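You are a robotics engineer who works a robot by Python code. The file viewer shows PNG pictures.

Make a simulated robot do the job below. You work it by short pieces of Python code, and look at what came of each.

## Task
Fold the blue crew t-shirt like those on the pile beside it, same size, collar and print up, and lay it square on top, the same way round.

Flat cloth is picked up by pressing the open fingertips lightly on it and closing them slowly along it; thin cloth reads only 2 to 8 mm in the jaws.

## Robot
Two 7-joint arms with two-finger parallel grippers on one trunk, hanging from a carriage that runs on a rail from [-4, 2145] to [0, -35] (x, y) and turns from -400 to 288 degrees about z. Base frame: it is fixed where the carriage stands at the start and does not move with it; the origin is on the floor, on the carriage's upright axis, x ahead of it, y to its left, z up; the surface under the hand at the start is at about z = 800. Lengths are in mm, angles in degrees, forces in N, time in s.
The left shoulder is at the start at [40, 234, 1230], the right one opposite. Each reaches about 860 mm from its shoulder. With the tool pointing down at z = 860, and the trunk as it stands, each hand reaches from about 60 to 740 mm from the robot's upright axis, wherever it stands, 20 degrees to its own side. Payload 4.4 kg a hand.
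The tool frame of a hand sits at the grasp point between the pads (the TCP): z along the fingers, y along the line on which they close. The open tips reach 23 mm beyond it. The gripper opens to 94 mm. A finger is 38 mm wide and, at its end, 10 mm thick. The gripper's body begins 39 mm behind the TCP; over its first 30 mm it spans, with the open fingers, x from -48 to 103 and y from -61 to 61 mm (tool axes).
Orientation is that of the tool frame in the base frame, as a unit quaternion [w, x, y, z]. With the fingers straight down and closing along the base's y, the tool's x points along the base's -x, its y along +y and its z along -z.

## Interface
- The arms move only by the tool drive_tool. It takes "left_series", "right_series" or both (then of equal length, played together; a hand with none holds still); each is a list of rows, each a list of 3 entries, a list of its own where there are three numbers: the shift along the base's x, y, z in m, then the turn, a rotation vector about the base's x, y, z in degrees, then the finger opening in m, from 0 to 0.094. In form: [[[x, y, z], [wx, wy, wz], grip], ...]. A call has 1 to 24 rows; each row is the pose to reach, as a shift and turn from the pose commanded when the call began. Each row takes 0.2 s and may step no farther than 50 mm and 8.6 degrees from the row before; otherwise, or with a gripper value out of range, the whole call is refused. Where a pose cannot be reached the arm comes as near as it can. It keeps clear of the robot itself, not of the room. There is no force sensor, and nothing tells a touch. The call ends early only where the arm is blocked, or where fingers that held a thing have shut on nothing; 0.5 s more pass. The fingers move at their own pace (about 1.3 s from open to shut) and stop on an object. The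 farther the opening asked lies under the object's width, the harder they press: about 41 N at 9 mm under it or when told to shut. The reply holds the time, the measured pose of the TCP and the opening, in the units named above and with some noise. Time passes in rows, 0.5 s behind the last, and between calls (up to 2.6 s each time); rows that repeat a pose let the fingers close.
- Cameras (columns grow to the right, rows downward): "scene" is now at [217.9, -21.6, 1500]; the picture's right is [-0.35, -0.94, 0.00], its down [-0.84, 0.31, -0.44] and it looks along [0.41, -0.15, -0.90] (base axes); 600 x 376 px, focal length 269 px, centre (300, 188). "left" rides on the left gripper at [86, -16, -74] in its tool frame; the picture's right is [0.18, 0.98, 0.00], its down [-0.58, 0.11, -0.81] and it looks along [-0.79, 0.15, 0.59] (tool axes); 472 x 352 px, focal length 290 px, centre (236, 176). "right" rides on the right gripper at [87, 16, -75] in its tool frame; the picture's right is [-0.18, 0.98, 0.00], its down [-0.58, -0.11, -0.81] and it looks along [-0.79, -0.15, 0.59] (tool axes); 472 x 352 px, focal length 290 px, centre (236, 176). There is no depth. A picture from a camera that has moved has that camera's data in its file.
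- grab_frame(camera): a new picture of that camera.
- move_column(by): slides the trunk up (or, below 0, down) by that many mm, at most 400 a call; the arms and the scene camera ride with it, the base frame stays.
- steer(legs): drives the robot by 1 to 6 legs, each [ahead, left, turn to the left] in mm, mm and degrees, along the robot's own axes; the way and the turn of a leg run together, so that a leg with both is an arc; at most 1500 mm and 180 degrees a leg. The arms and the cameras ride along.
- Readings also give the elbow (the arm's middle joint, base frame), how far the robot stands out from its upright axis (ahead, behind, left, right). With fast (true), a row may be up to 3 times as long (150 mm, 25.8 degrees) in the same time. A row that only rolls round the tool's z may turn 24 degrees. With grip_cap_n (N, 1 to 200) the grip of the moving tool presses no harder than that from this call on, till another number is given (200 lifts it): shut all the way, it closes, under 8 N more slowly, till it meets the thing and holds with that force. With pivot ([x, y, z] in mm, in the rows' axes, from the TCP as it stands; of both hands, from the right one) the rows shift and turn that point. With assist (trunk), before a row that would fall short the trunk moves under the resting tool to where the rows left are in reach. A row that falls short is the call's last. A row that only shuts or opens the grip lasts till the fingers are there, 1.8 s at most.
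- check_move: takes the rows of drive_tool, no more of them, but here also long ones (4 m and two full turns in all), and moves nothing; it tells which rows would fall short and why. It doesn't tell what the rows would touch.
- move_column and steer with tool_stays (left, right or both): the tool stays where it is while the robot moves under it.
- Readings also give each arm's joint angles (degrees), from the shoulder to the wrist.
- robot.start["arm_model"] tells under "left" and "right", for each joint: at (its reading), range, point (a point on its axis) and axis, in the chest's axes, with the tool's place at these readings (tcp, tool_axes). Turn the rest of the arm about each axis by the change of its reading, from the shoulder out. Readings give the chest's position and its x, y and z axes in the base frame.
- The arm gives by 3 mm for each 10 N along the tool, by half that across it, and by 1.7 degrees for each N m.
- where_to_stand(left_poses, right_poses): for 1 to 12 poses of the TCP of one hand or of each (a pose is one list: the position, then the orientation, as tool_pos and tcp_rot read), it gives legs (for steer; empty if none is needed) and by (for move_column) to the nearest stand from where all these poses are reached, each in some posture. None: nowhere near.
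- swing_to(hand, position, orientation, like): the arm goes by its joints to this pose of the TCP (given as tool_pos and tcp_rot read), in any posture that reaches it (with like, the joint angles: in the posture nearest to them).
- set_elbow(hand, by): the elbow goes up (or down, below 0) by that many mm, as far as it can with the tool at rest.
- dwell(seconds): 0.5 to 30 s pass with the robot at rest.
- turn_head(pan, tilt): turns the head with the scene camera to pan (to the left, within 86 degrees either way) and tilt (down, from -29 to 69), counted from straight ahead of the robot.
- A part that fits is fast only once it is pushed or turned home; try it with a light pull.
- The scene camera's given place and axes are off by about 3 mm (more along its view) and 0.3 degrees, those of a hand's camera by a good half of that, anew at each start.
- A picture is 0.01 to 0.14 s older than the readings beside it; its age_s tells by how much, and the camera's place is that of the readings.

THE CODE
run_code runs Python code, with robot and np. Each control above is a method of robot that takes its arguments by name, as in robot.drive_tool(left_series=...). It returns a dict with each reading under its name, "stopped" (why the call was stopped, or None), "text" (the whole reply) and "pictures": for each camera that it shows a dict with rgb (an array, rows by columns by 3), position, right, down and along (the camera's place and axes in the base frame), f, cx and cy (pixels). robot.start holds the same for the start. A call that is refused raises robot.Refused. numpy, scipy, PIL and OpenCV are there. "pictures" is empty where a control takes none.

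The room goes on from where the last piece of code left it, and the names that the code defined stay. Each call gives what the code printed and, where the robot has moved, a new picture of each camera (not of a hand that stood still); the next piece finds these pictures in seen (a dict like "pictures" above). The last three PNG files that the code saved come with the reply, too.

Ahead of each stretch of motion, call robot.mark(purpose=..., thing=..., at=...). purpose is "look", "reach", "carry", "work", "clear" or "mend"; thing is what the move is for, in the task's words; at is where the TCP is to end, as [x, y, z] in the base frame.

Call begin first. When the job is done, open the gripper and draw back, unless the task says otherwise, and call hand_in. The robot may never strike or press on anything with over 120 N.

Request:
begin()

```text
The code runs in /workdir/runs/start0.
time: 0.0
left_tool_pos: [506.8, 130.7, 1034.1]
left_tcp_rot: [0.0, 0.0, 1.0, 0.0]
left_grip_width: 94.1
left_joint angles: [75.3, 34.1, -76.0, 104.5, 79.6, -98.4, 68.2]
left_elbow: [358.0, 419.0, 1154.0]
right_tool_pos: [440.6, -282.3, 1049.2]
right_tcp_rot: [0.001, -0.001, 1.0, 0.0]
right_grip_width: 94.1
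right_joint angles: [72.8, 59.9, -72.2, 120.5, 84.0, -96.7, 58.8]
right_elbow: [247.0, -543.0, 1176.0]
trunk travel left (down, up): [-367.0, 403.0]
robot x, y, heading: [-0.8, 2.2, 0.0]
stands out: [560.0, 90.0, 490.0, 620.0]
chest position: [-0.0, 0.0, 1230.0]
chest axes: [[1.0, 0.0, 0.0], [0.0, 1.0, 0.0], [0.0, 0.0, 1.0]]
head pan, tilt: [-20.5, 64.1]
at 0 s; pictures: scene, right, left
```

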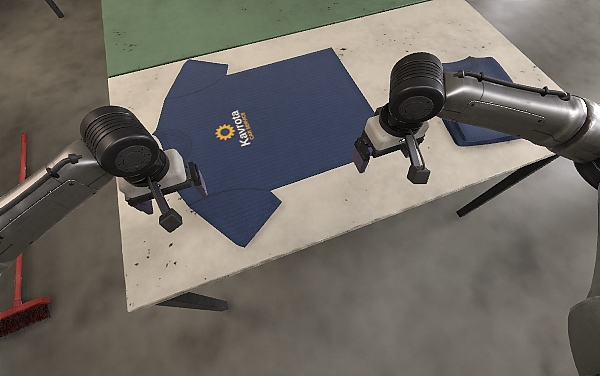

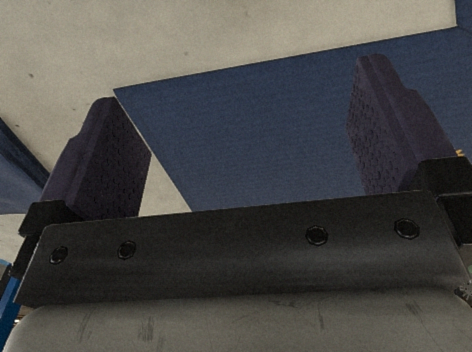

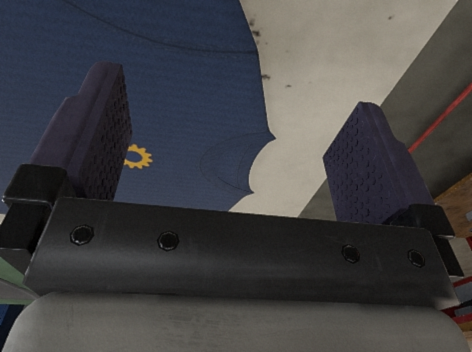

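```python
import numpy as np, cv2, json
from PIL import Image
S=robot.start
print(S.keys())
for k,v in S.items():
    if k not in('pictures','text'): print(k,v)
for k,p in S['pictures'].items():
    print(k,{a:(b if a!='rgb' else b.shape) for a,b in p.items()})
def save(rgb,name,s=2,box=None):
    im=Image.fromarray(np.asarray(rgb).astype(np.uint8))
    if box: im=im.crop(box)
    im=im.resize((int(im.width*s),int(im.height*s)),Image.LANCZOS); im.save(name)
save(S['pictures']['scene']['rgb'],'s0.png',3)
```

```text
dict_keys(['stopped', 'text', 'time', 'left_tool_pos', 'left_tcp_rot', 'left_grip_width', 'left_joint angles', 'left_elbow', 'right_tool_pos', 'right_tcp_rot', 'right_grip_width', 'right_joint angles', 'right_elbow', 'trunk travel left (down, up)', 'robot x, y, heading', 'stands out', 'chest position', 'chest axes', 'head pan, tilt', 'pictures', 'arm_model'])
stopped None
time 0.0
left_tool_pos [506.8, 130.7, 1034.1]
left_tcp_rot [0.0, 0.0, 1.0, 0.0]
left_grip_width 94.1
left_joint angles [75.3, 34.1, -76.0, 104.5, 79.6, -98.4, 68.2]
left_elbow [358.0, 419.0, 1154.0]
right_tool_pos [440.6, -282.3, 1049.2]
right_tcp_rot [0.001, -0.001, 1.0, 0.0]
right_grip_width 94.1
right_joint angles [72.8, 59.9, -72.2, 120.5, 84.0, -96.7, 58.8]
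right_elbow [247.0, -543.0, 1176.0]
trunk travel left (down, up) [-367.0, 403.0]
robot x, y, heading [-0.8, 2.2, 0.0]
stands out [560.0, 90.0, 490.0, 620.0]
chest position [-0.0, 0.0, 1230.0]
chest axes [[1.0, 0.0, 0.0], [0.0, 1.0, 0.0], [0.0, 0.0, 1.0]]
head pan, tilt [-20.5, 64.1]
arm_model {'left': {'at': [75.33, 34.07, -76.04, 104.53, 79.58, -98.37, 68.22], 'range': [[-66.0, 170.0], [-23.0, 147.0], [-147.0, 147.0], [2.0, 144.0], [-164.0, 164.0], [-115.0, 115.0], [-172.0, 172.0]], 'point': [[40.0, 161.4, 0.0], [40.0, 234.3, 0.0], [130.0, 297.3, -23.6], [358.4, 419.0, -75.6], [425.6, 334.0, -66.0], [506.9, 130.7, -33.9], [506.9, 130.7, -88.9]], 'axis': [[0.0, -1.0, 0.0], [0.2533, 0.0, 0.9674], [-0.8013, -0.5603, 0.2098], [-0.115, -0.1999, -0.973], [-0.3673, 0.9187, -0.1453], [-0.9285, -0.3712, 0.0002], [0.0003, -0.0003, 1.0]], 'slides': [False, False, False, False, False, False, False], 'tcp': [506.8, 130.7, -195.9], 'tool_axes': [[-1.0, -0.0002, 0.0003], [-0.0002, 1.0, 0.0003], [-0.0003, 0.0003, -1.0]]}, 'right': {'at': [72.81, 59.91, -72.15, 120.54, 84.02, -96.74, 58.82], 'range': [[-66.0, 170.0], [-23.0, 147.0], [-147.0, 147.0], [2.0, 144.0], [-164.0, 164.0], [-115.0, 115.0], [-172.0, 172.0]], 'point': [[40.0, -161.4, 0.0], [40.0, -234.4, 0.0], [93.8, -331.6, -16.6], [246.8, -543.5, -53.9], [327.0, -470.6, -44.9], [440.4, -282.3, -18.8], [440.5, -282.3, -73.8]], 'axis': [[0.0, -1.0, 0.0], [-0.2956, 0.0, -0.9553], [0.479, -0.8652, -0.1482], [0.028, -0.1537, 0.9877], [0.5124, 0.8507, 0.1178], [0.8566, -0.516, 0.0009], [0.001, 0.0, -1.0]], 'slides': [False, False, False, False, False, False, False], 'tcp': [440.6, -282.3, -180.8], 'tool_axes': [[-1.0, -0.002, -0.001], [-0.002, 1.0, 0.0], [0.001, 0.0, -1.0]]}}
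scene {'position': array([ 217.9,  -21.6, 1500. ]), 'right': array([-0.3497, -0.9369,  0.    ]), 'down': array([-0.8427,  0.3146, -0.4369]), 'along': array([ 0.4093, -0.1528, -0.8995]), 'f': 268.6, 'cx': 300.0, 'cy': 188.0, 'age_s': 0.037, 'rgb': (376, 600, 3)}
right {'position': array([ 352.9, -266.5, 1122.8]), 'right': array([1.810e-01, 9.835e-01, 8.000e-04]), 'down': array([ 0.5816, -0.1077,  0.8063]), 'along': array([ 0.7931, -0.1454, -0.5915]), 'f': 290.4, 'cx': 236.0, 'cy': 176.0, 'age_s': 0.047, 'rgb': (352, 472, 3)}
left {'position': array([ 420.1,  114.9, 1108.4]), 'right': array([-0.1854,  0.9827,  0.001 ]), 'down': array([0.5822, 0.109 , 0.8058]), 'along': array([ 0.7916,  0.1499, -0.5923]), 'f': 290.4, 'cx': 236.0, 'cy': 176.0, 'age_s': 0.036, 'rgb': (352, 472, 3)}
at 0 s; pictures: s0.png
```

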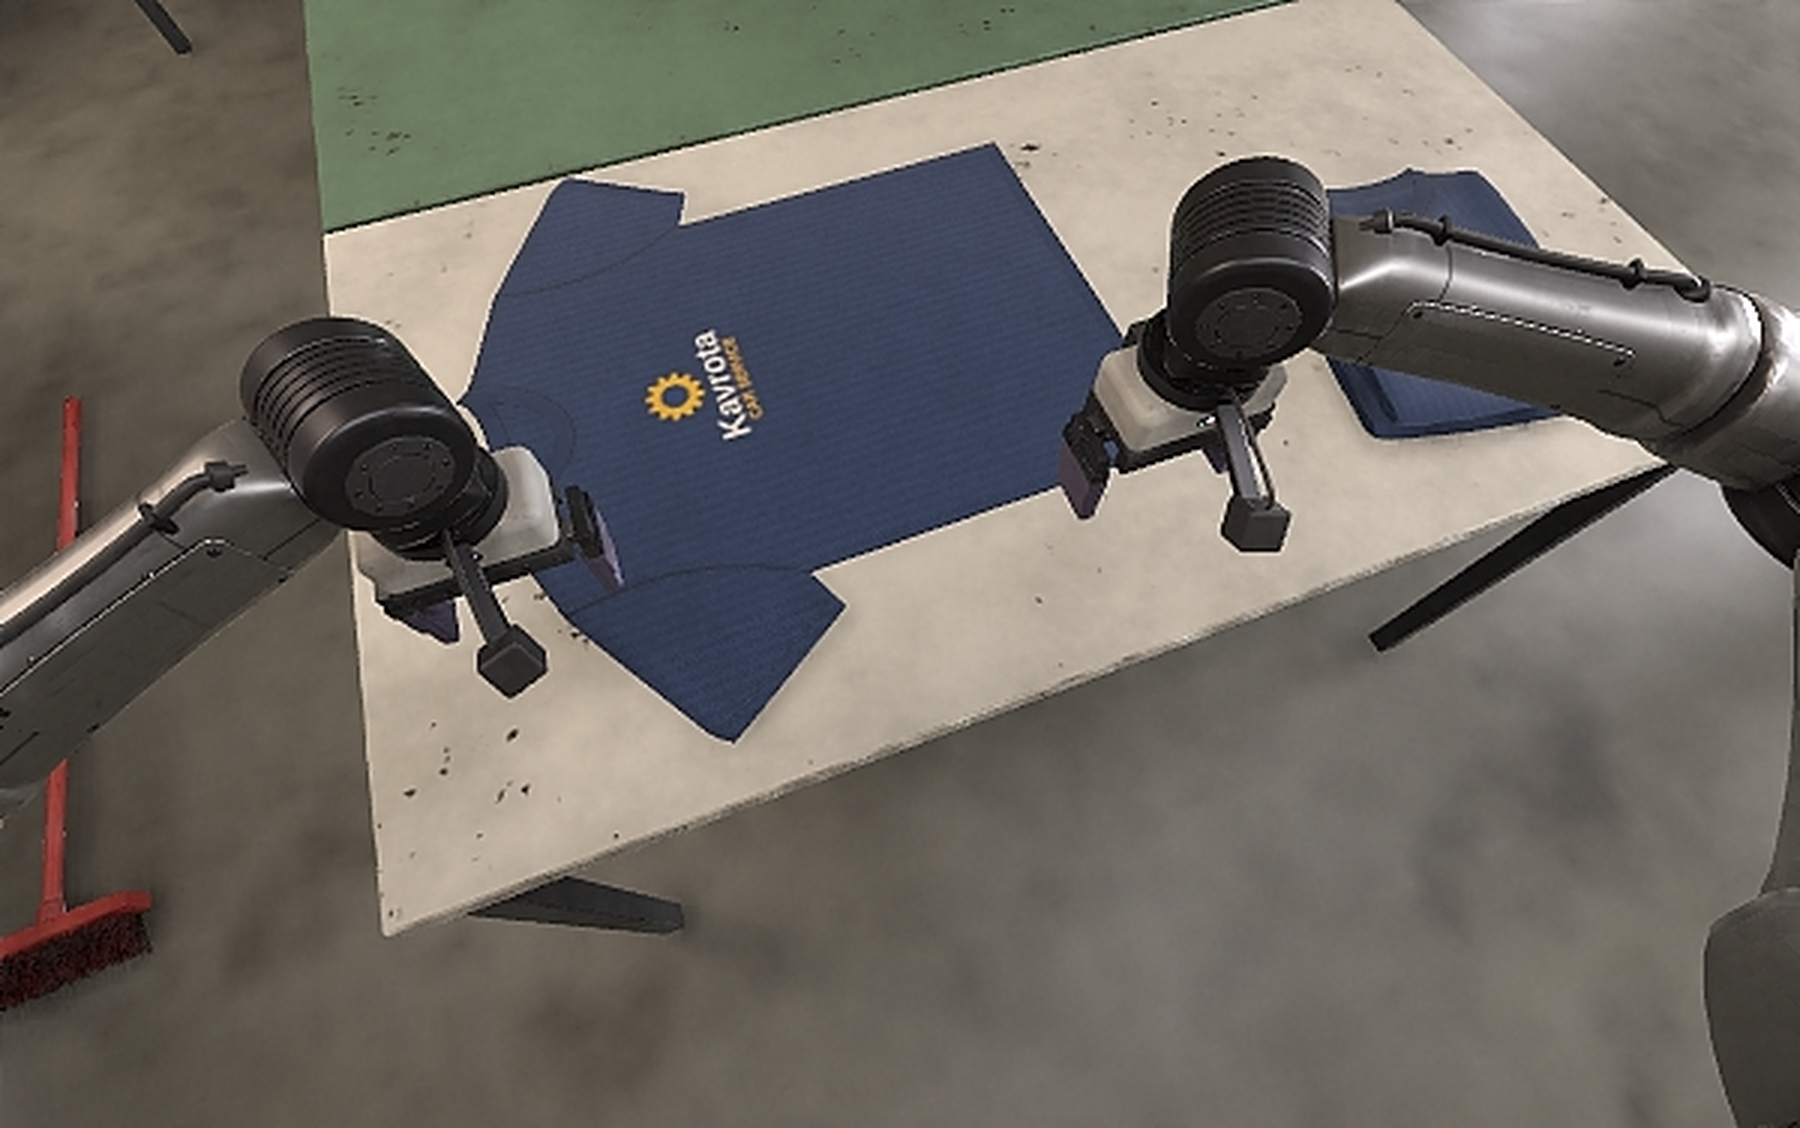

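```python
def ray(p,u,v):
    d=p['along']+p['right']*(u-p['cx'])/p['f']+p['down']*(v-p['cy'])/p['f']
    return np.array(d)
def hit(p,u,v,z=800):
    d=ray(p,u,v); o=np.array(p['position']); return o+d*(z-o[2])/d[2]
def proj(p,P):
    q=np.asarray(P,float)-p['position']
    w=q@p['along']
    return np.stack([p['cx']+p['f']*(q@p['right'])/w,p['cy']+p['f']*(q@p['down'])/w],-1)
def ortho(p,name,z=800,xr=(150,1050),yr=(-1150,450),s=1.0,grid=100,gain=1.0,pts=None):
    xs=np.arange(xr[1],xr[0],-1/s); ys=np.arange(yr[1],yr[0],-1/s)
    Y,X=np.meshgrid(ys,xs)
    P=np.stack([X,Y,np.full_like(X,z)],-1)
    uv=proj(p,P).astype(np.float32)
    w=(P-p['position'])@p['along']
    uv[w<=1]=-100
    im=cv2.remap(np.ascontiguousarray(p['rgb']).astype(np.uint8),uv[...,0]-0.5,uv[...,1]-0.5,cv2.INTER_CUBIC)
    im=np.clip(im.astype(float)*gain,0,255).astype(np.uint8)
    raw=im.copy()
    if grid:
        ov=im.copy()
        for x in range(int(np.ceil(xr[0]/grid)*grid),xr[1]+1,grid):
            r=int(round((xr[1]-x)*s)); cv2.line(ov,(0,r),(im.shape[1],r),(255,255,0),1); cv2.putText(im,str(x),(2,r-2),0,0.45,(255,0,0),1);cv2.putText(ov,str(x),(2,r-2),0,0.45,(255,0,0),1)
        for y in range(int(np.ceil(yr[0]/grid)*grid),yr[1]+1,grid):
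            c=int(round((yr[1]-y)*s)); cv2.line(ov,(c,0),(c,im.shape[0]),(255,255,0),1); cv2.putText(im,str(y),(c+2,12),0,0.45,(255,0,0),1);cv2.putText(ov,str(y),(c+2,12),0,0.45,(255,0,0),1)
        im=cv2.addWeighted(im,0.7,ov,0.3,0)
    if pts is not None:
        for q in pts: cv2.circle(im,(int(round((yr[1]-q[1])*s)),int(round((xr[1]-q[0])*s))),3,(255,0,0),-1)
    if name: Image.fromarray(im).save(name)
    return raw
sc0=S['pictures']['scene']
ortho(sc0,'o0.png');
```

```text
at 0 s; pictures: o0.png
```

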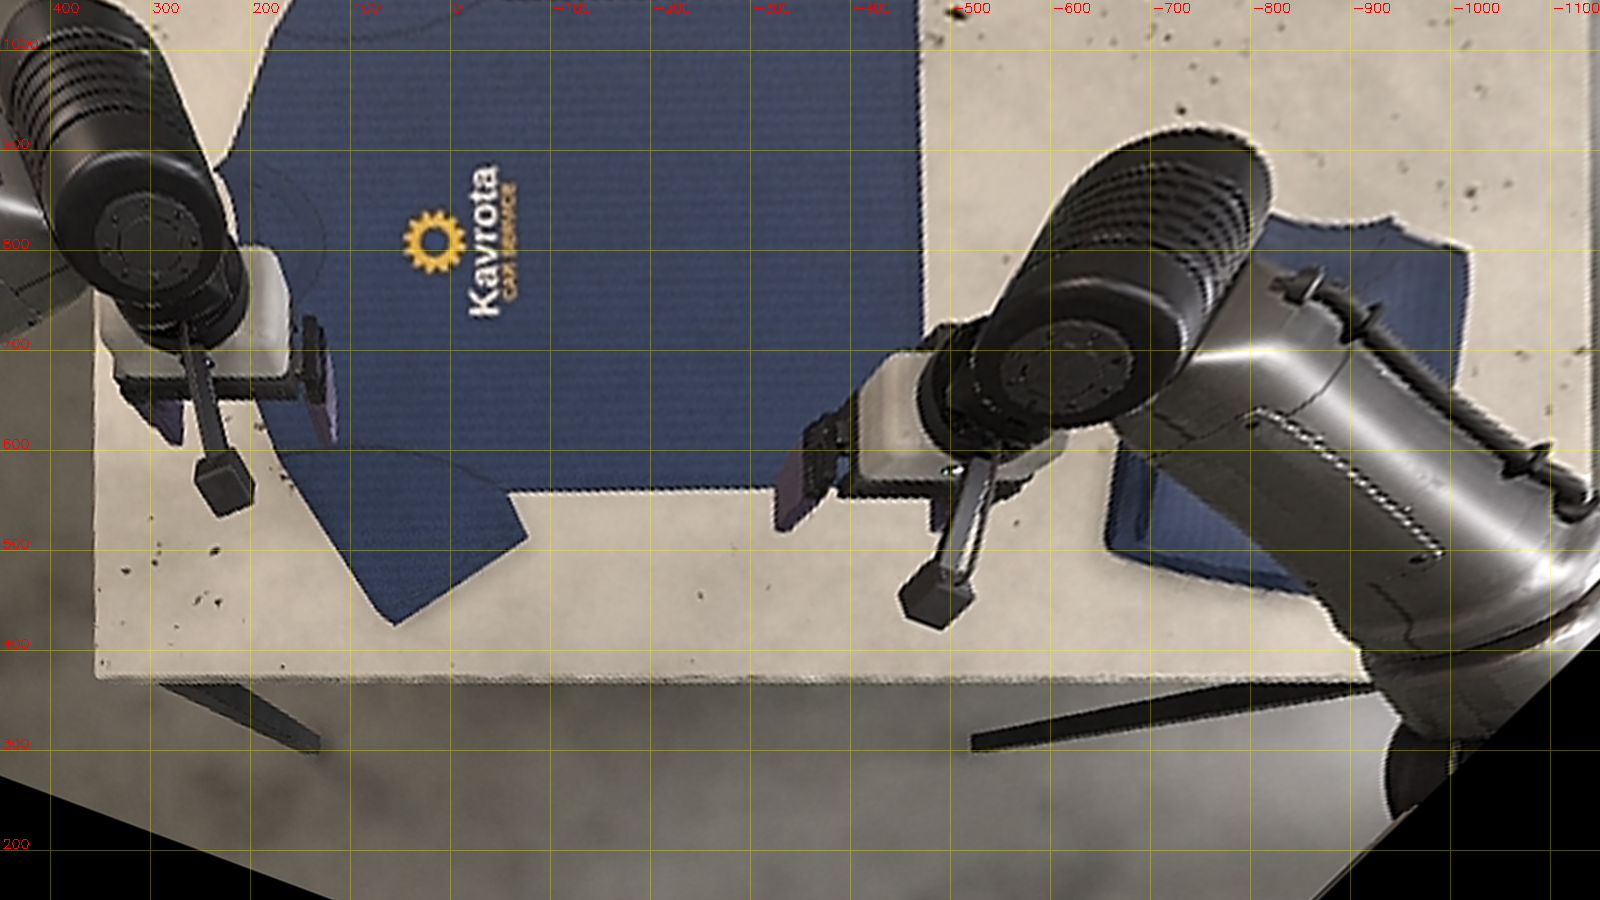

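```python
ortho(sc0,'o0.png',xr=(300,1350),yr=(-1200,450));
save(S['pictures']['right']['rgb'],'r0.png',2)
save(S['pictures']['left']['rgb'],'l0.png',2)
```

```text
at 0 s; pictures: o0.png, r0.png, l0.png
```

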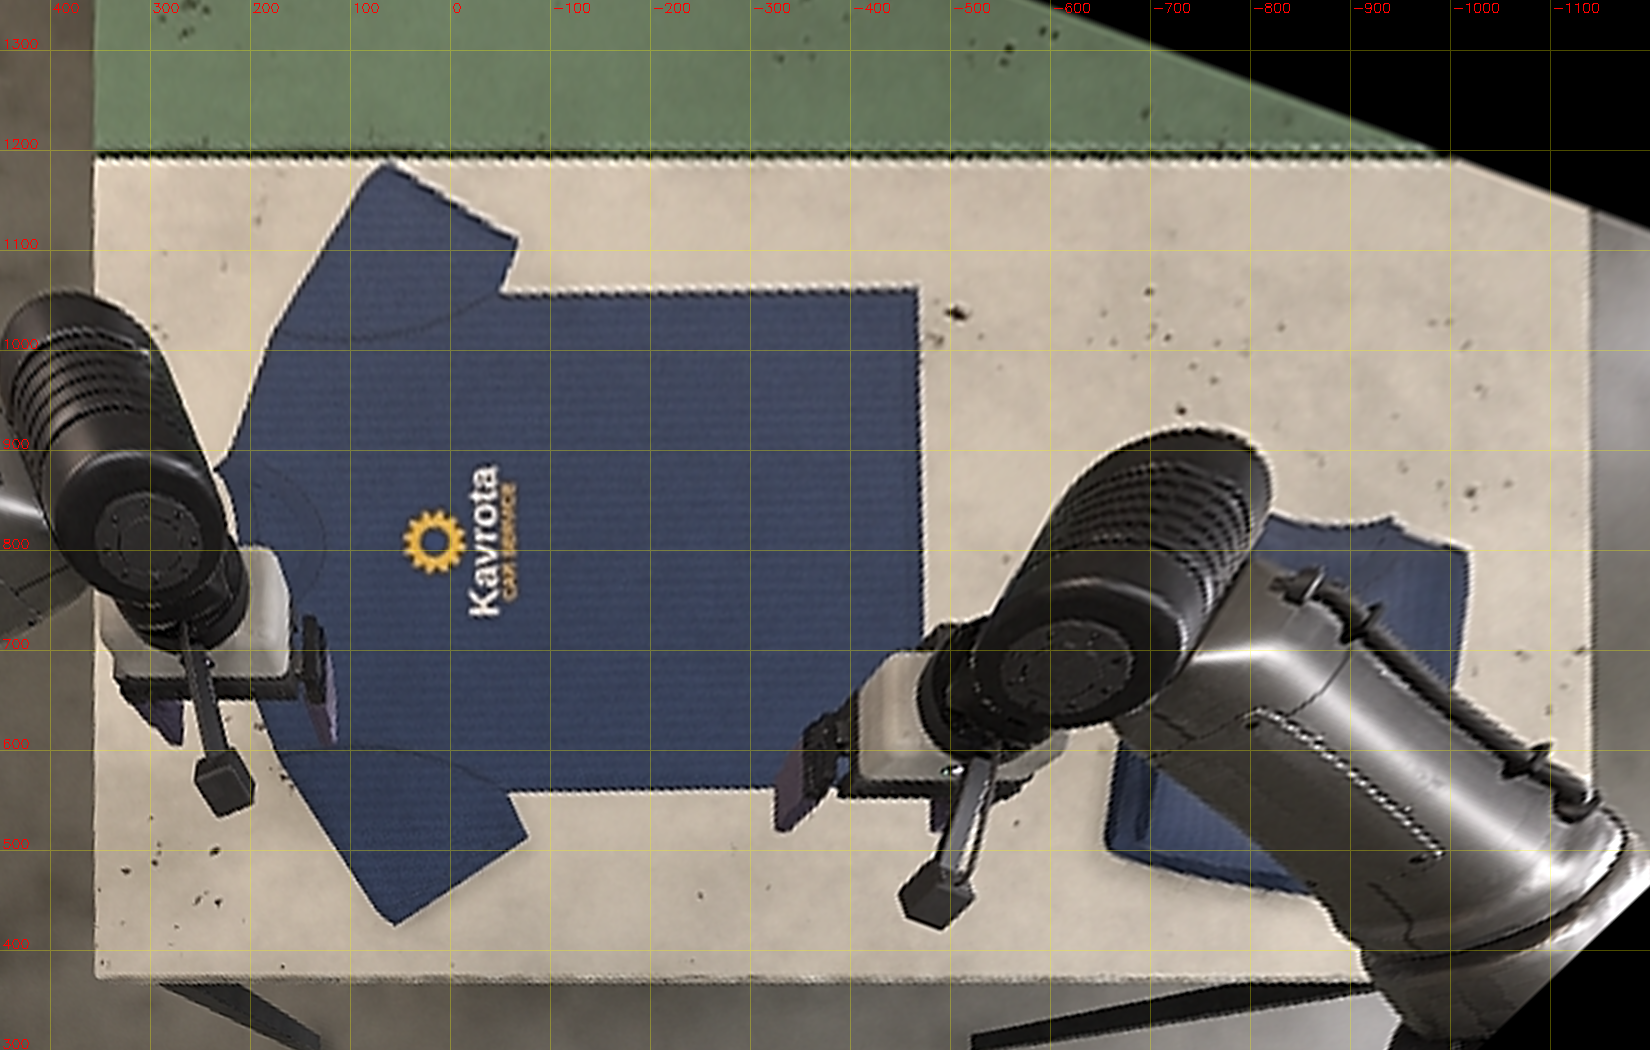

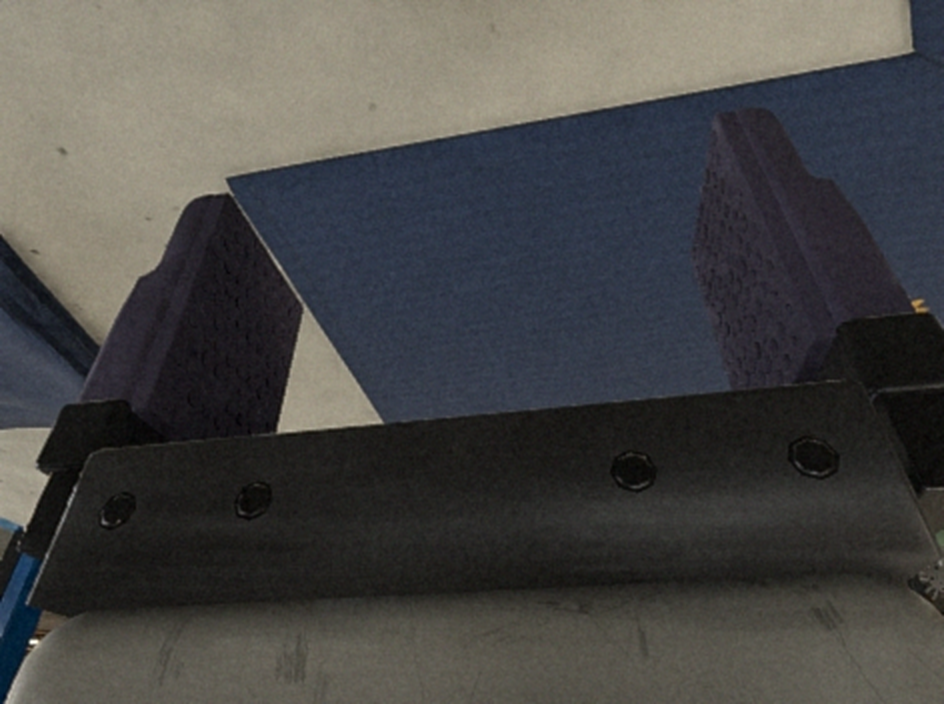

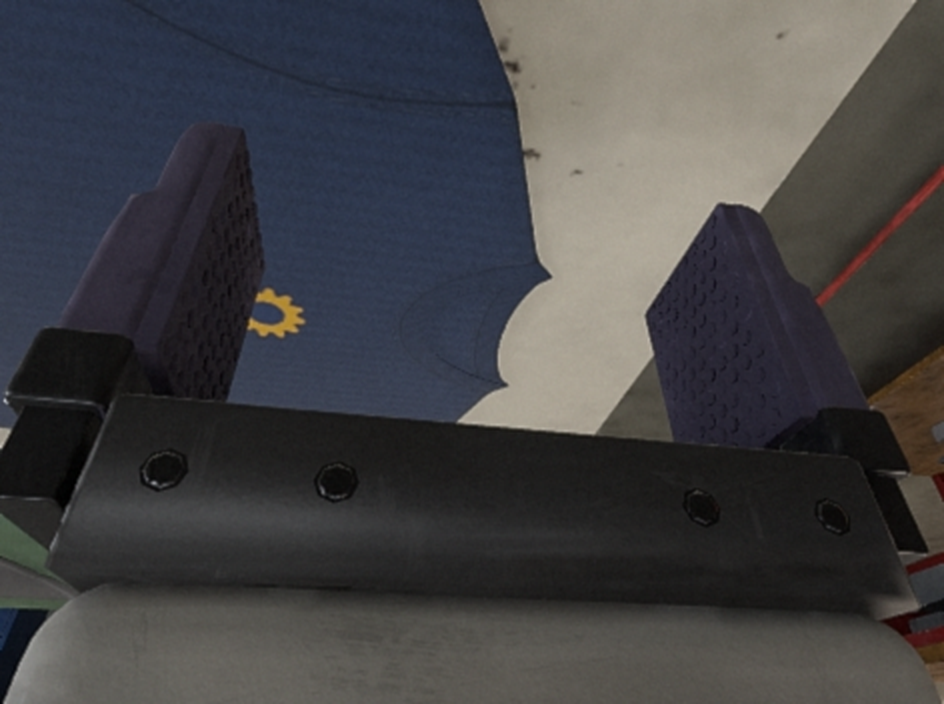

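```python
def tri(obs):
    A=np.zeros((3,3));b=np.zeros(3)
    for p,u,v in obs:
        d=ray(p,u,v); d/=np.linalg.norm(d); M=np.eye(3)-np.outer(d,d); A+=M; b+=M@p['position']
    X=np.linalg.solve(A,b); return X,[np.round(proj(p,X)-[u,v],1) for p,u,v in obs]
r0=S['pictures']['right']; l0=S['pictures']['left']
print('armpit',tri([(sc0,811/3,573/3),(r0,457,26)]))
print('gear',tri([(sc0,674/3,397/3),(l0,134,156.5)]))
print('collar far',tri([(sc0,457/3,403/3),(l0,254.5,192.5)]))
print('hem near',hit(r0,113,89), 'collar near',hit(l0,276,138.5))
for nm,(u,v) in dict(hemfar=(995,142),pitfar=(680,225),slfar1=(685,192),slfar2=(568,178),shfar=(497,296),pitnear=(811,573),sln1=(846,605),sln2=(733,743),shn=(563,615),colfar=(457,403)).items():
    print(nm,hit(sc0,u/3,v/3).round(0))
dn=[0,0,1,0]
for P in ([620,-815,880],[480,-800,880],[660,-675,880],[1058,-100,825],[950,-100,825],[900,-100,825],[800,-100,825]):
    try:
        r=robot.where_to_stand(right_poses=[P+dn]); print(P,r['text'] if isinstance(r,dict) else r)
    except Exception as e: print(P,'ERR',e)
```

```text
armpit (array([554.95449597, -56.70692088, 802.15429408]), [array([0.1, 0.4]), array([-0.4,  1.2])])
gear (array([809.21046682,  17.77136745, 799.72730947]), [array([-0.3, -0.2]), array([-0.4, -0.5])])
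collar far (array([887.29446773, 239.66139396, 794.07599183]), [array([-0.3,  0. ]), array([-0.5, -0.2])])
hem near [ 562.9097642  -471.66908664  800.        ] collar near [726.13678605 235.02454094 800.        ]
hemfar [1063. -468.  800.]
pitfar [1058.  -50.  800.]
slfar1 [1112.  -70.  800.]
slfar2 [1189.   62.  800.]
shfar [1020.  174.  800.]
pitnear [557. -57. 800.]
sln1 [514. -78. 800.]
sln2 [425.  57. 800.]
shn [597. 174. 800.]
colfar [881. 236. 800.]
[620, -815, 880] legs: None
by: None
[480, -800, 880] legs: None
by: None
[660, -675, 880] legs: None
by: None
[1058, -100, 825] legs: None
by: None
[950, -100, 825] legs: None
by: None
[900, -100, 825] legs: None
by: None
[800, -100, 825] legs: [[0.0, 0.0, 60.0]]
by: -200.0
at 0 s; pictures: scene
```

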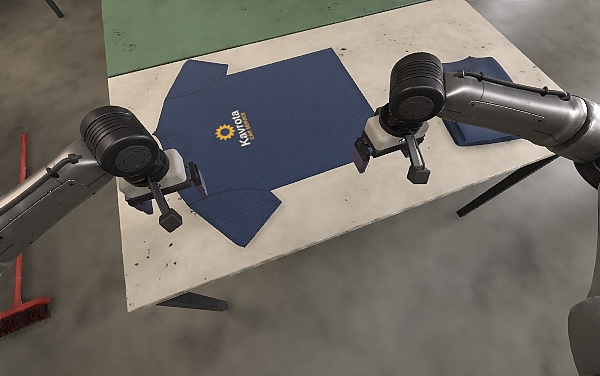

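```python
from scipy.spatial.transform import Rotation as Rot
from scipy.optimize import least_squares
AM=S['arm_model']
def fk(side,q,full=False):
    m=AM[side]; Rm=np.eye(3); t=np.zeros(3); pts=[]
    for i in range(7):
        a=np.array(m['axis'][i]); a=a/np.linalg.norm(a); p=np.array(m['point'][i])
        pts.append(Rm@p+t)
        th=np.radians(q[i]-m['at'][i]); K=np.array([[0,-a[2],a[1]],[a[2],0,-a[0]],[-a[1],a[0],0]])
        Ri=np.eye(3)+np.sin(th)*K+(1-np.cos(th))*K@K
        t=Rm@(p-Ri@p)+t; Rm=Rm@Ri
    P=Rm@np.array(m['tcp'])+t; Rt=Rm@np.array(m['tool_axes']).T
    return (P,Rt,np.array(pts)) if full else (P,Rt)
for side in('left','right'):
    P,Rt,pts=fk(side,[0,0,0,2,0,0,0],True); print(side,P.round(),Rt.round(2),pts.round())
    for e in (2,10,20,30,40,60):
        P,Rt,pts=fk(side,[0,0,0,e,0,0,0],True); print(e,np.linalg.norm(pts[5]-pts[1]).round(1),np.linalg.norm(P-pts[1]).round(1))
def quat(Rm):
    x,y,z,w=Rot.from_matrix(Rm).as_quat(); return [float(w),float(x),float(y),float(z)]
def rmat(q): return Rot.from_quat([q[1],q[2],q[3],q[0]]).as_matrix()
R0=np.diag([-1.,1,-1])
def ori(az,tilt,roll=0):
    # tool leaning outward towards azimuth az by tilt; roll about tool z
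    return Rot.from_euler('z',az,degrees=True).as_matrix()@Rot.from_euler('y',-tilt,degrees=True).as_matrix()@R0@Rot.from_euler('z',roll,degrees=True).as_matrix()
print(ori(0,45).round(2))
for P,az,t in (([620,-815,900],-51,60),([620,-815,900],-51,80),([480,-800,880],-58,45),([660,-675,880],-45,45),([780,-830,1200],-45,90),([950,-100,825],0,45),([1000,-100,825],0,60)):
    for roll in (0,90):
        r=robot.where_to_stand(right_poses=[P+quat(ori(az,t,roll))]); print(P,az,t,roll,r['text'].replace('\n',' '))
```

```text
left [  57.  234. -863.] [[-1.   -0.    0.03]
 [-0.    1.    0.  ]
 [-0.03  0.   -1.  ]] [[  40.  161.    0.]
 [  40.  234.    0.]
 [  40.  234. -112.]
 [  71.  234. -374.]
 [  44.  234. -480.]
 [  51.  235. -701.]
 [  53.  235. -756.]]
2 700.9 862.9
10 702.7 864.2
20 700.2 860.0
30 692.4 849.3
40 679.4 832.3
60 638.0 779.9
right [  57. -234. -863.] [[-1.    0.    0.03]
 [ 0.    1.    0.  ]
 [-0.03  0.   -1.  ]] [[  40. -161.    0.]
 [  40. -234.    0.]
 [  40. -234. -112.]
 [  71. -234. -374.]
 [  44. -234. -480.]
 [  51. -234. -701.]
 [  53. -234. -756.]]
2 701.0 863.0
10 702.8 864.2
20 700.3 860.0
30 692.5 849.3
40 679.4 832.3
60 638.0 779.9
[[-0.71  0.    0.71]
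 [ 0.    1.    0.  ]
 [-0.71  0.   -0.71]]
[620, -815, 900] -51 60 0 legs: [[0.1, -32.1, 0.0], [0.0, 0.0, 15.0]] by: -200.0
[620, -815, 900] -51 60 90 legs: [[0.1, -32.1, 0.0], [0.0, 0.0, 15.0]] by: -200.0
[620, -815, 900] -51 80 0 legs: [[0.1, -32.1, 0.0], [0.0, 0.0, 15.0]] by: -300.0
[620, -815, 900] -51 80 90 legs: [[0.1, -32.1, 0.0], [0.0, 0.0, 15.0]] by: -300.0
[480, -800, 880] -58 45 0 legs: [[0.1, -32.1, 0.0], [0.0, 0.0, 15.0]] by: -200.0
[480, -800, 880] -58 45 90 legs: [[0.1, -32.1, 0.0], [0.0, 0.0, 15.0]] by: -200.0
[660, -675, 880] -45 45 0 legs: [[0.1, -32.1, 0.0], [0.0, 0.0, 30.0]] by: -200.0
[660, -675, 880] -45 45 90 legs: [[0.1, -32.1, 0.0], [0.0, 0.0, 30.0]] by: -200.0
[780, -830, 1200] -45 90 0 legs: None by: None
[780, -830, 1200] -45 90 90 legs: None by: None
[950, -100, 825] 0 45 0 legs: [[0.0, 0.0, 60.0]] by: -300.0
[950, -100, 825] 0 45 90 legs: [[0.0, 0.0, 60.0]] by: -300.0
[1000, -100, 825] 0 60 0 legs: [[0.0, 0.0, 60.0]] by: -300.0
[1000, -100, 825] 0 60 90 legs: [[0.0, 0.0, 60.0]] by: -300.0
at 0 s; pictures: scene
```

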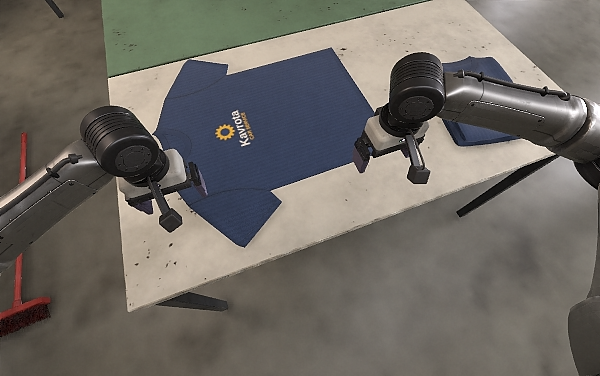

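```python
CAM={}
for side in('left','right'):
    p=S['pictures'][side]; Rt=rmat(S[side+'_tcp_rot']); P=np.array(S[side+'_tool_pos'])
    CAM[side]=dict(position=Rt.T@(p['position']-P),right=Rt.T@p['right'],down=Rt.T@p['down'],along=Rt.T@p['along'])
def camat(side,P,Rt):
    c=CAM[side]; return dict(position=np.array(P)+Rt@c['position'],right=Rt@c['right'],down=Rt@c['down'],along=Rt@c['along'],f=290.4,cx=236.,cy=176.)
def Rz(a): return Rot.from_euler('z',a,degrees=True).as_matrix()
def Ry(a): return Rot.from_euler('y',a,degrees=True).as_matrix()
def Rx(a): return Rot.from_euler('x',a,degrees=True).as_matrix()
pile=np.array([[500,-650,845],[450,-950,845],[770,-965,845],[820,-690,845]])
tiles=[]
for P,az,t in (([659,-440,1100],-90,0),([640,-420,1100],-85,15),([620,-400,1120],-80,20),([659,-440,1150],-85,10)):
    Rt=ori(az,t); c=camat('right',P,Rt); uv=proj(c,pile)
    im=r0['rgb'].copy(); cv2.polylines(im,[uv.astype(np.int32)],True,(255,0,0),2); tiles.append(im)
Image.fromarray(np.vstack([np.hstack(tiles[:2]),np.hstack(tiles[2:])])).save('t.png')
```

```text
at 0 s; pictures: t.png
```

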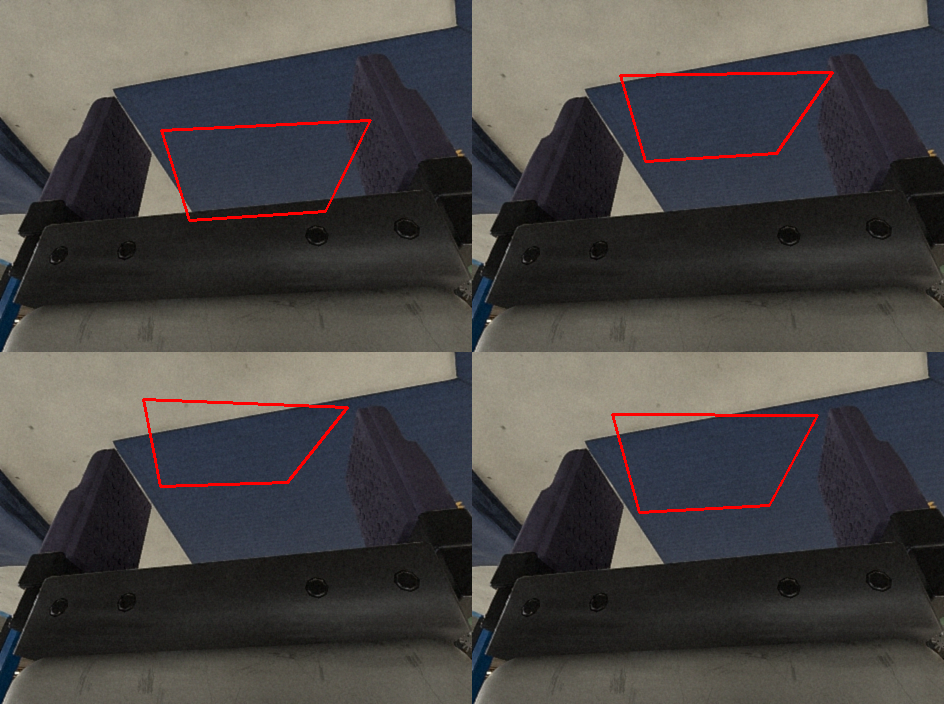

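```python
from scipy.spatial.transform import Slerp
cmd={s:[np.array(S[s+'_tool_pos']),R0.copy(),0.094] for s in('left','right')}
last=S
def ang(A,B): return np.degrees(Rot.from_matrix(A@B.T).magnitude())
def interp(a,b,t):
    rv=Rot.from_matrix(b[1]@a[1].T).as_rotvec()
    return [np.array(a[0],float)*(1-t)+np.array(b[0],float)*t,Rot.from_rotvec(rv*t).as_matrix()@a[1],a[2]*(1-t)+b[2]*t]
def seg(a,b,n): return [interp(a,b,(i+1)/n) for i in range(n)]
def nrows(a,b,v=45,w=8.0): return max(1,int(np.ceil(max(np.linalg.norm(np.array(a[0])-b[0])/v,ang(a[1],b[1])/w))))
def rows(side,poses):
    P,Rm,_=cmd[side]
    return [[[float(x) for x in (np.array(p[0])-P)/1000],[float(x) for x in Rot.from_matrix(p[1]@Rm.T).as_rotvec(degrees=True)],float(min(0.094,max(0,p[2])))] for p in poses]
def show(r):
    for s in('left','right'):
        print(s,r[s+'_tool_pos'],'err',(np.array(r[s+'_tool_pos'])-cmd[s][0]).round(1),'rot err',round(ang(rmat(r[s+'_tcp_rot']),cmd[s][1]),1),'grip',r[s+'_grip_width'],'q',r[s+'_joint angles'],'elb',r[s+'_elbow'])
    print('t',r['time'],'stopped',r['stopped'],'base',r['robot x, y, heading'],'chest',r['chest position'])
def check(L=None,R=None):
    kw={}
    if L: kw['left_series']=rows('left',L)
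    if R: kw['right_series']=rows('right',R)
    r=robot.check_move(**kw); print(r['text']); return r
def go(L=None,R=None,**kw):
    global last
    if L: kw['left_series']=rows('left',L)
    if R: kw['right_series']=rows('right',R)
    r=robot.drive_tool(**kw); last=r
    if L: cmd['left']=[np.array(L[-1][0],float),L[-1][1],L[-1][2]]
    if R: cmd['right']=[np.array(R[-1][0],float),R[-1][1],R[-1][2]]
    show(r)
    if r['stopped']: print(r['text'])
    return r
def sync(r,sides=('left','right')):
    for s in sides: cmd[s][0]=np.array(r[s+'_tool_pos']); cmd[s][1]=rmat(r[s+'_tcp_rot'])
Lt=[np.array([655,175,1120.]),ori(-90,0),0.094]; Rt_=[np.array([650,-440,1120.]),ori(-88,12),0.094]
n=max(nrows(cmd['left'],Lt),nrows(cmd['right'],Rt_))
L=seg(cmd['left'],Lt,n); R=seg(cmd['right'],Rt_,n)
print(n); check(L,R);
```

```text
12
every row is in reach
at 0 s; pictures: scene
```

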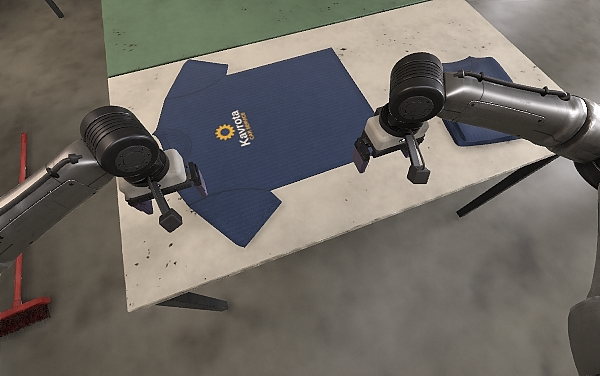

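```python
Lt=[np.array([655,175,1080.]),ori(-90,0),0.05]
L=seg(cmd['left'],Lt,n)
robot.mark(purpose='reach',thing='blue crew t-shirt',at=[650,-440,1120])
r1=go(L,R)
save(r1['pictures']['right']['rgb'],'r1.png',3)
save(r1['pictures']['scene']['rgb'],'s1.png',3)
```

```text
left [655.0, 174.6, 1079.9] err [ 0.  -0.4 -0.1] rot err 0.3 grip 49.9 q [85.0, 24.9, -78.2, 67.0, 82.3, -97.2, -48.8] elb [392.0, 364.0, 1206.0]
right [650.6, -440.2, 1120.1] err [ 0.6 -0.2  0.1] rot err 0.3 grip 94.1 q [85.5, 42.9, -71.4, 60.9, 67.7, -104.6, 101.6] elb [334.0, -468.0, 1218.0]
t 2.9 stopped None base [-0.8, 2.2, 0.0] chest [-0.0, -0.0, 1230.7]
Traceback (most recent call last):
  File "code8", line 6, in <module>
    save(r1['pictures']['right']['rgb'],'r1.png',3)
         ~~~~~~~~~~~~~~^^^^^^^^^
KeyError: 'right'
at 3 s; pictures: scene, right, left
```

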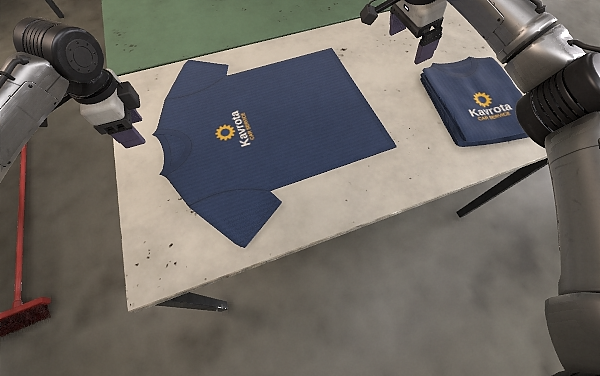

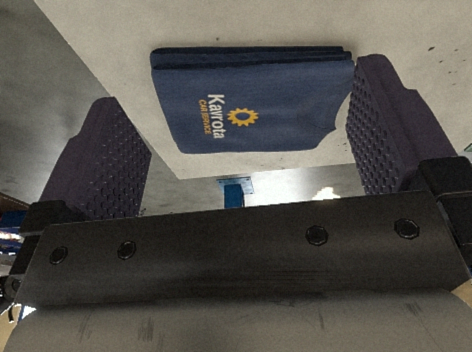

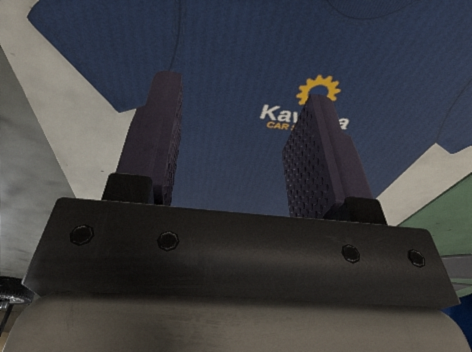

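```python
def grab(cam,n=1):
    ps=[robot.grab_frame(camera=cam)['pictures'][cam] for i in range(n)]
    p=dict(ps[-1]); p['rgb']=np.mean([q['rgb'].astype(float) for q in ps],0).round().astype(np.uint8); return p
sc1=grab('scene',4); rc1=grab('right',4); lc1=grab('left',4)
def bright(rgb,g=0.7): return (255*(rgb/255.)**g).astype(np.uint8)
save(bright(rc1['rgb']),'r1.png',6,(130,30,380,170))
save(bright(sc1['rgb']),'s1.png',10,(405,45,555,160))
```

```text
at 3 s; pictures: r1.png, s1.png
```

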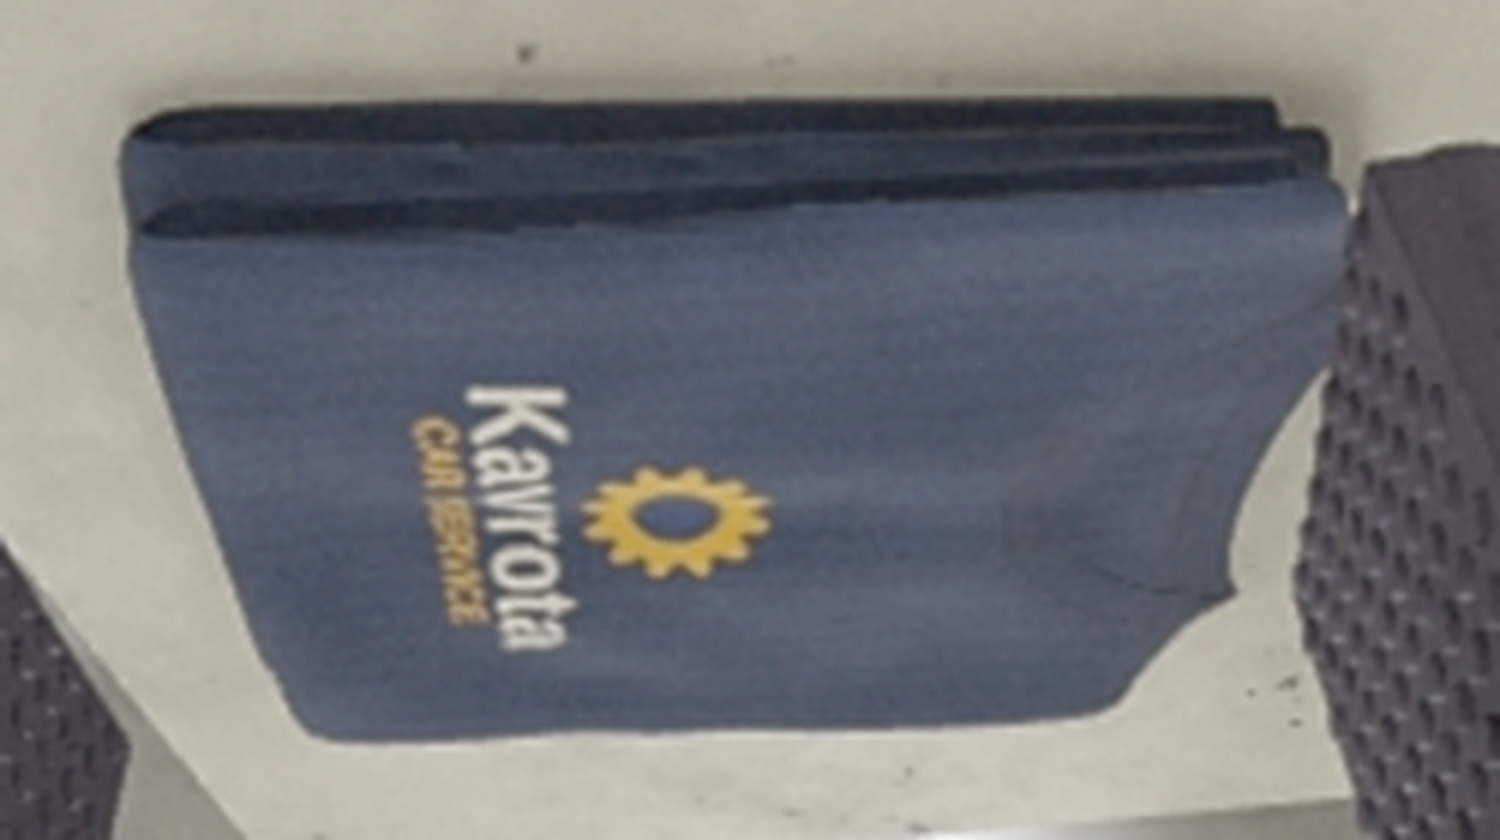

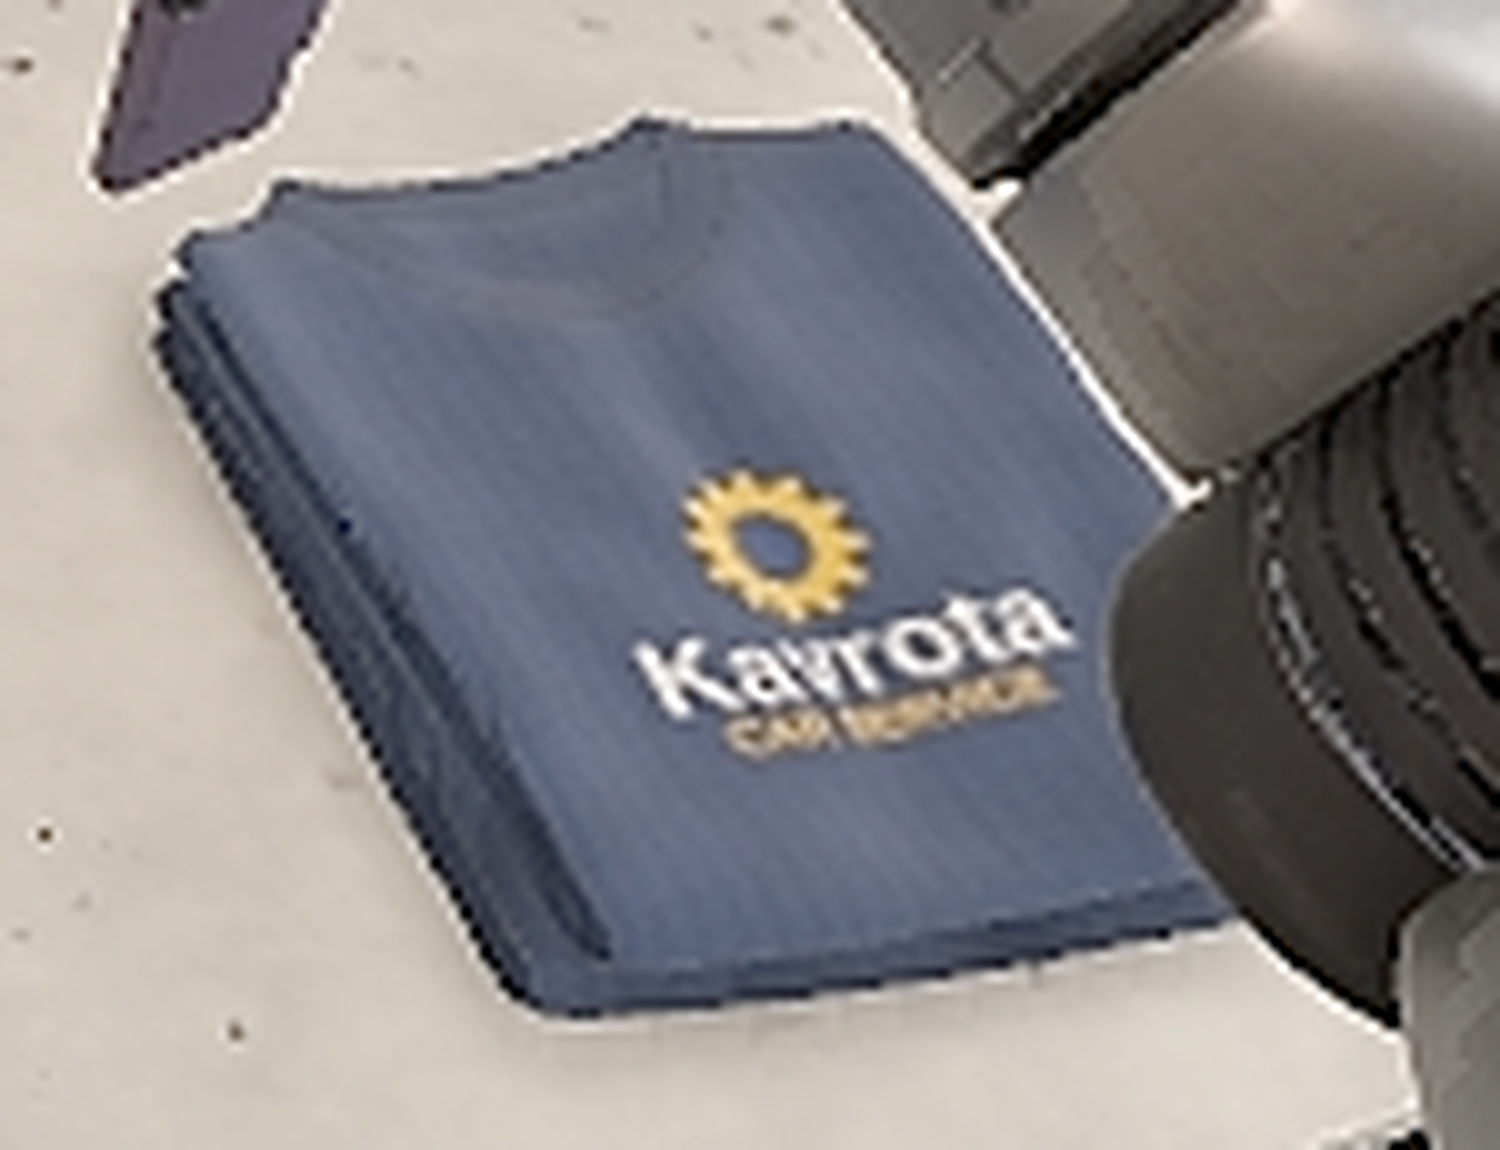

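```python
def S1(u,v): return (sc1,405+u/10,45+v/10)
def R1(u,v): return (rc1,130+u/6,30+v/6)
for nm,a,b in (('gear',(773,545),(673,518)),('collarR',(645,115),(1237,595)),('K top',(635,650),(565,392)),('K bot',(678,720),(470,388)),('spot',(237,1030),(0,0)),('spot2',(45,833),(525,52))):
    if b[0]: 
        X,e=tri([S1(*a),R1(*b)]); print(nm,X.round(1),e)
a=ortho(sc1,'a.png',z=845,xr=(400,900),yr=(-1050,-550),s=1.6,grid=50,gain=1.4)
b=ortho(rc1,'b.png',z=845,xr=(400,900),yr=(-1050,-550),s=1.6,grid=50,gain=1.6)
Image.fromarray(np.hstack([np.array(Image.open('a.png')),np.array(Image.open('b.png'))])).save('ab.png')
import os; os.remove('a.png'); os.remove('b.png')
ortho(sc1,'o1.png',xr=(350,1250),yr=(-600,400),s=1.4,grid=50,gain=1.2);
```

```text
gear [ 618.2 -815.5  826.2] [array([-0.4,  0.4]), array([0.2, 0.8])]
collarR [ 819.7 -920.6  812.8] [array([-0.2,  0.3]), array([0.2, 0.5])]
K top [ 594.8 -742.5  829.7] [array([-0.3,  0.2]), array([0.1, 0.6])]
K bot [ 566.9 -739.7  827. ] [array([-0.5,  0.4]), array([0.2, 1. ])]
spot2 [ 609.2 -568.4  837.4] [array([10.5, -8.1]), array([ -7.2, -33.5])]
at 3 s; pictures: ab.png, o1.png
```

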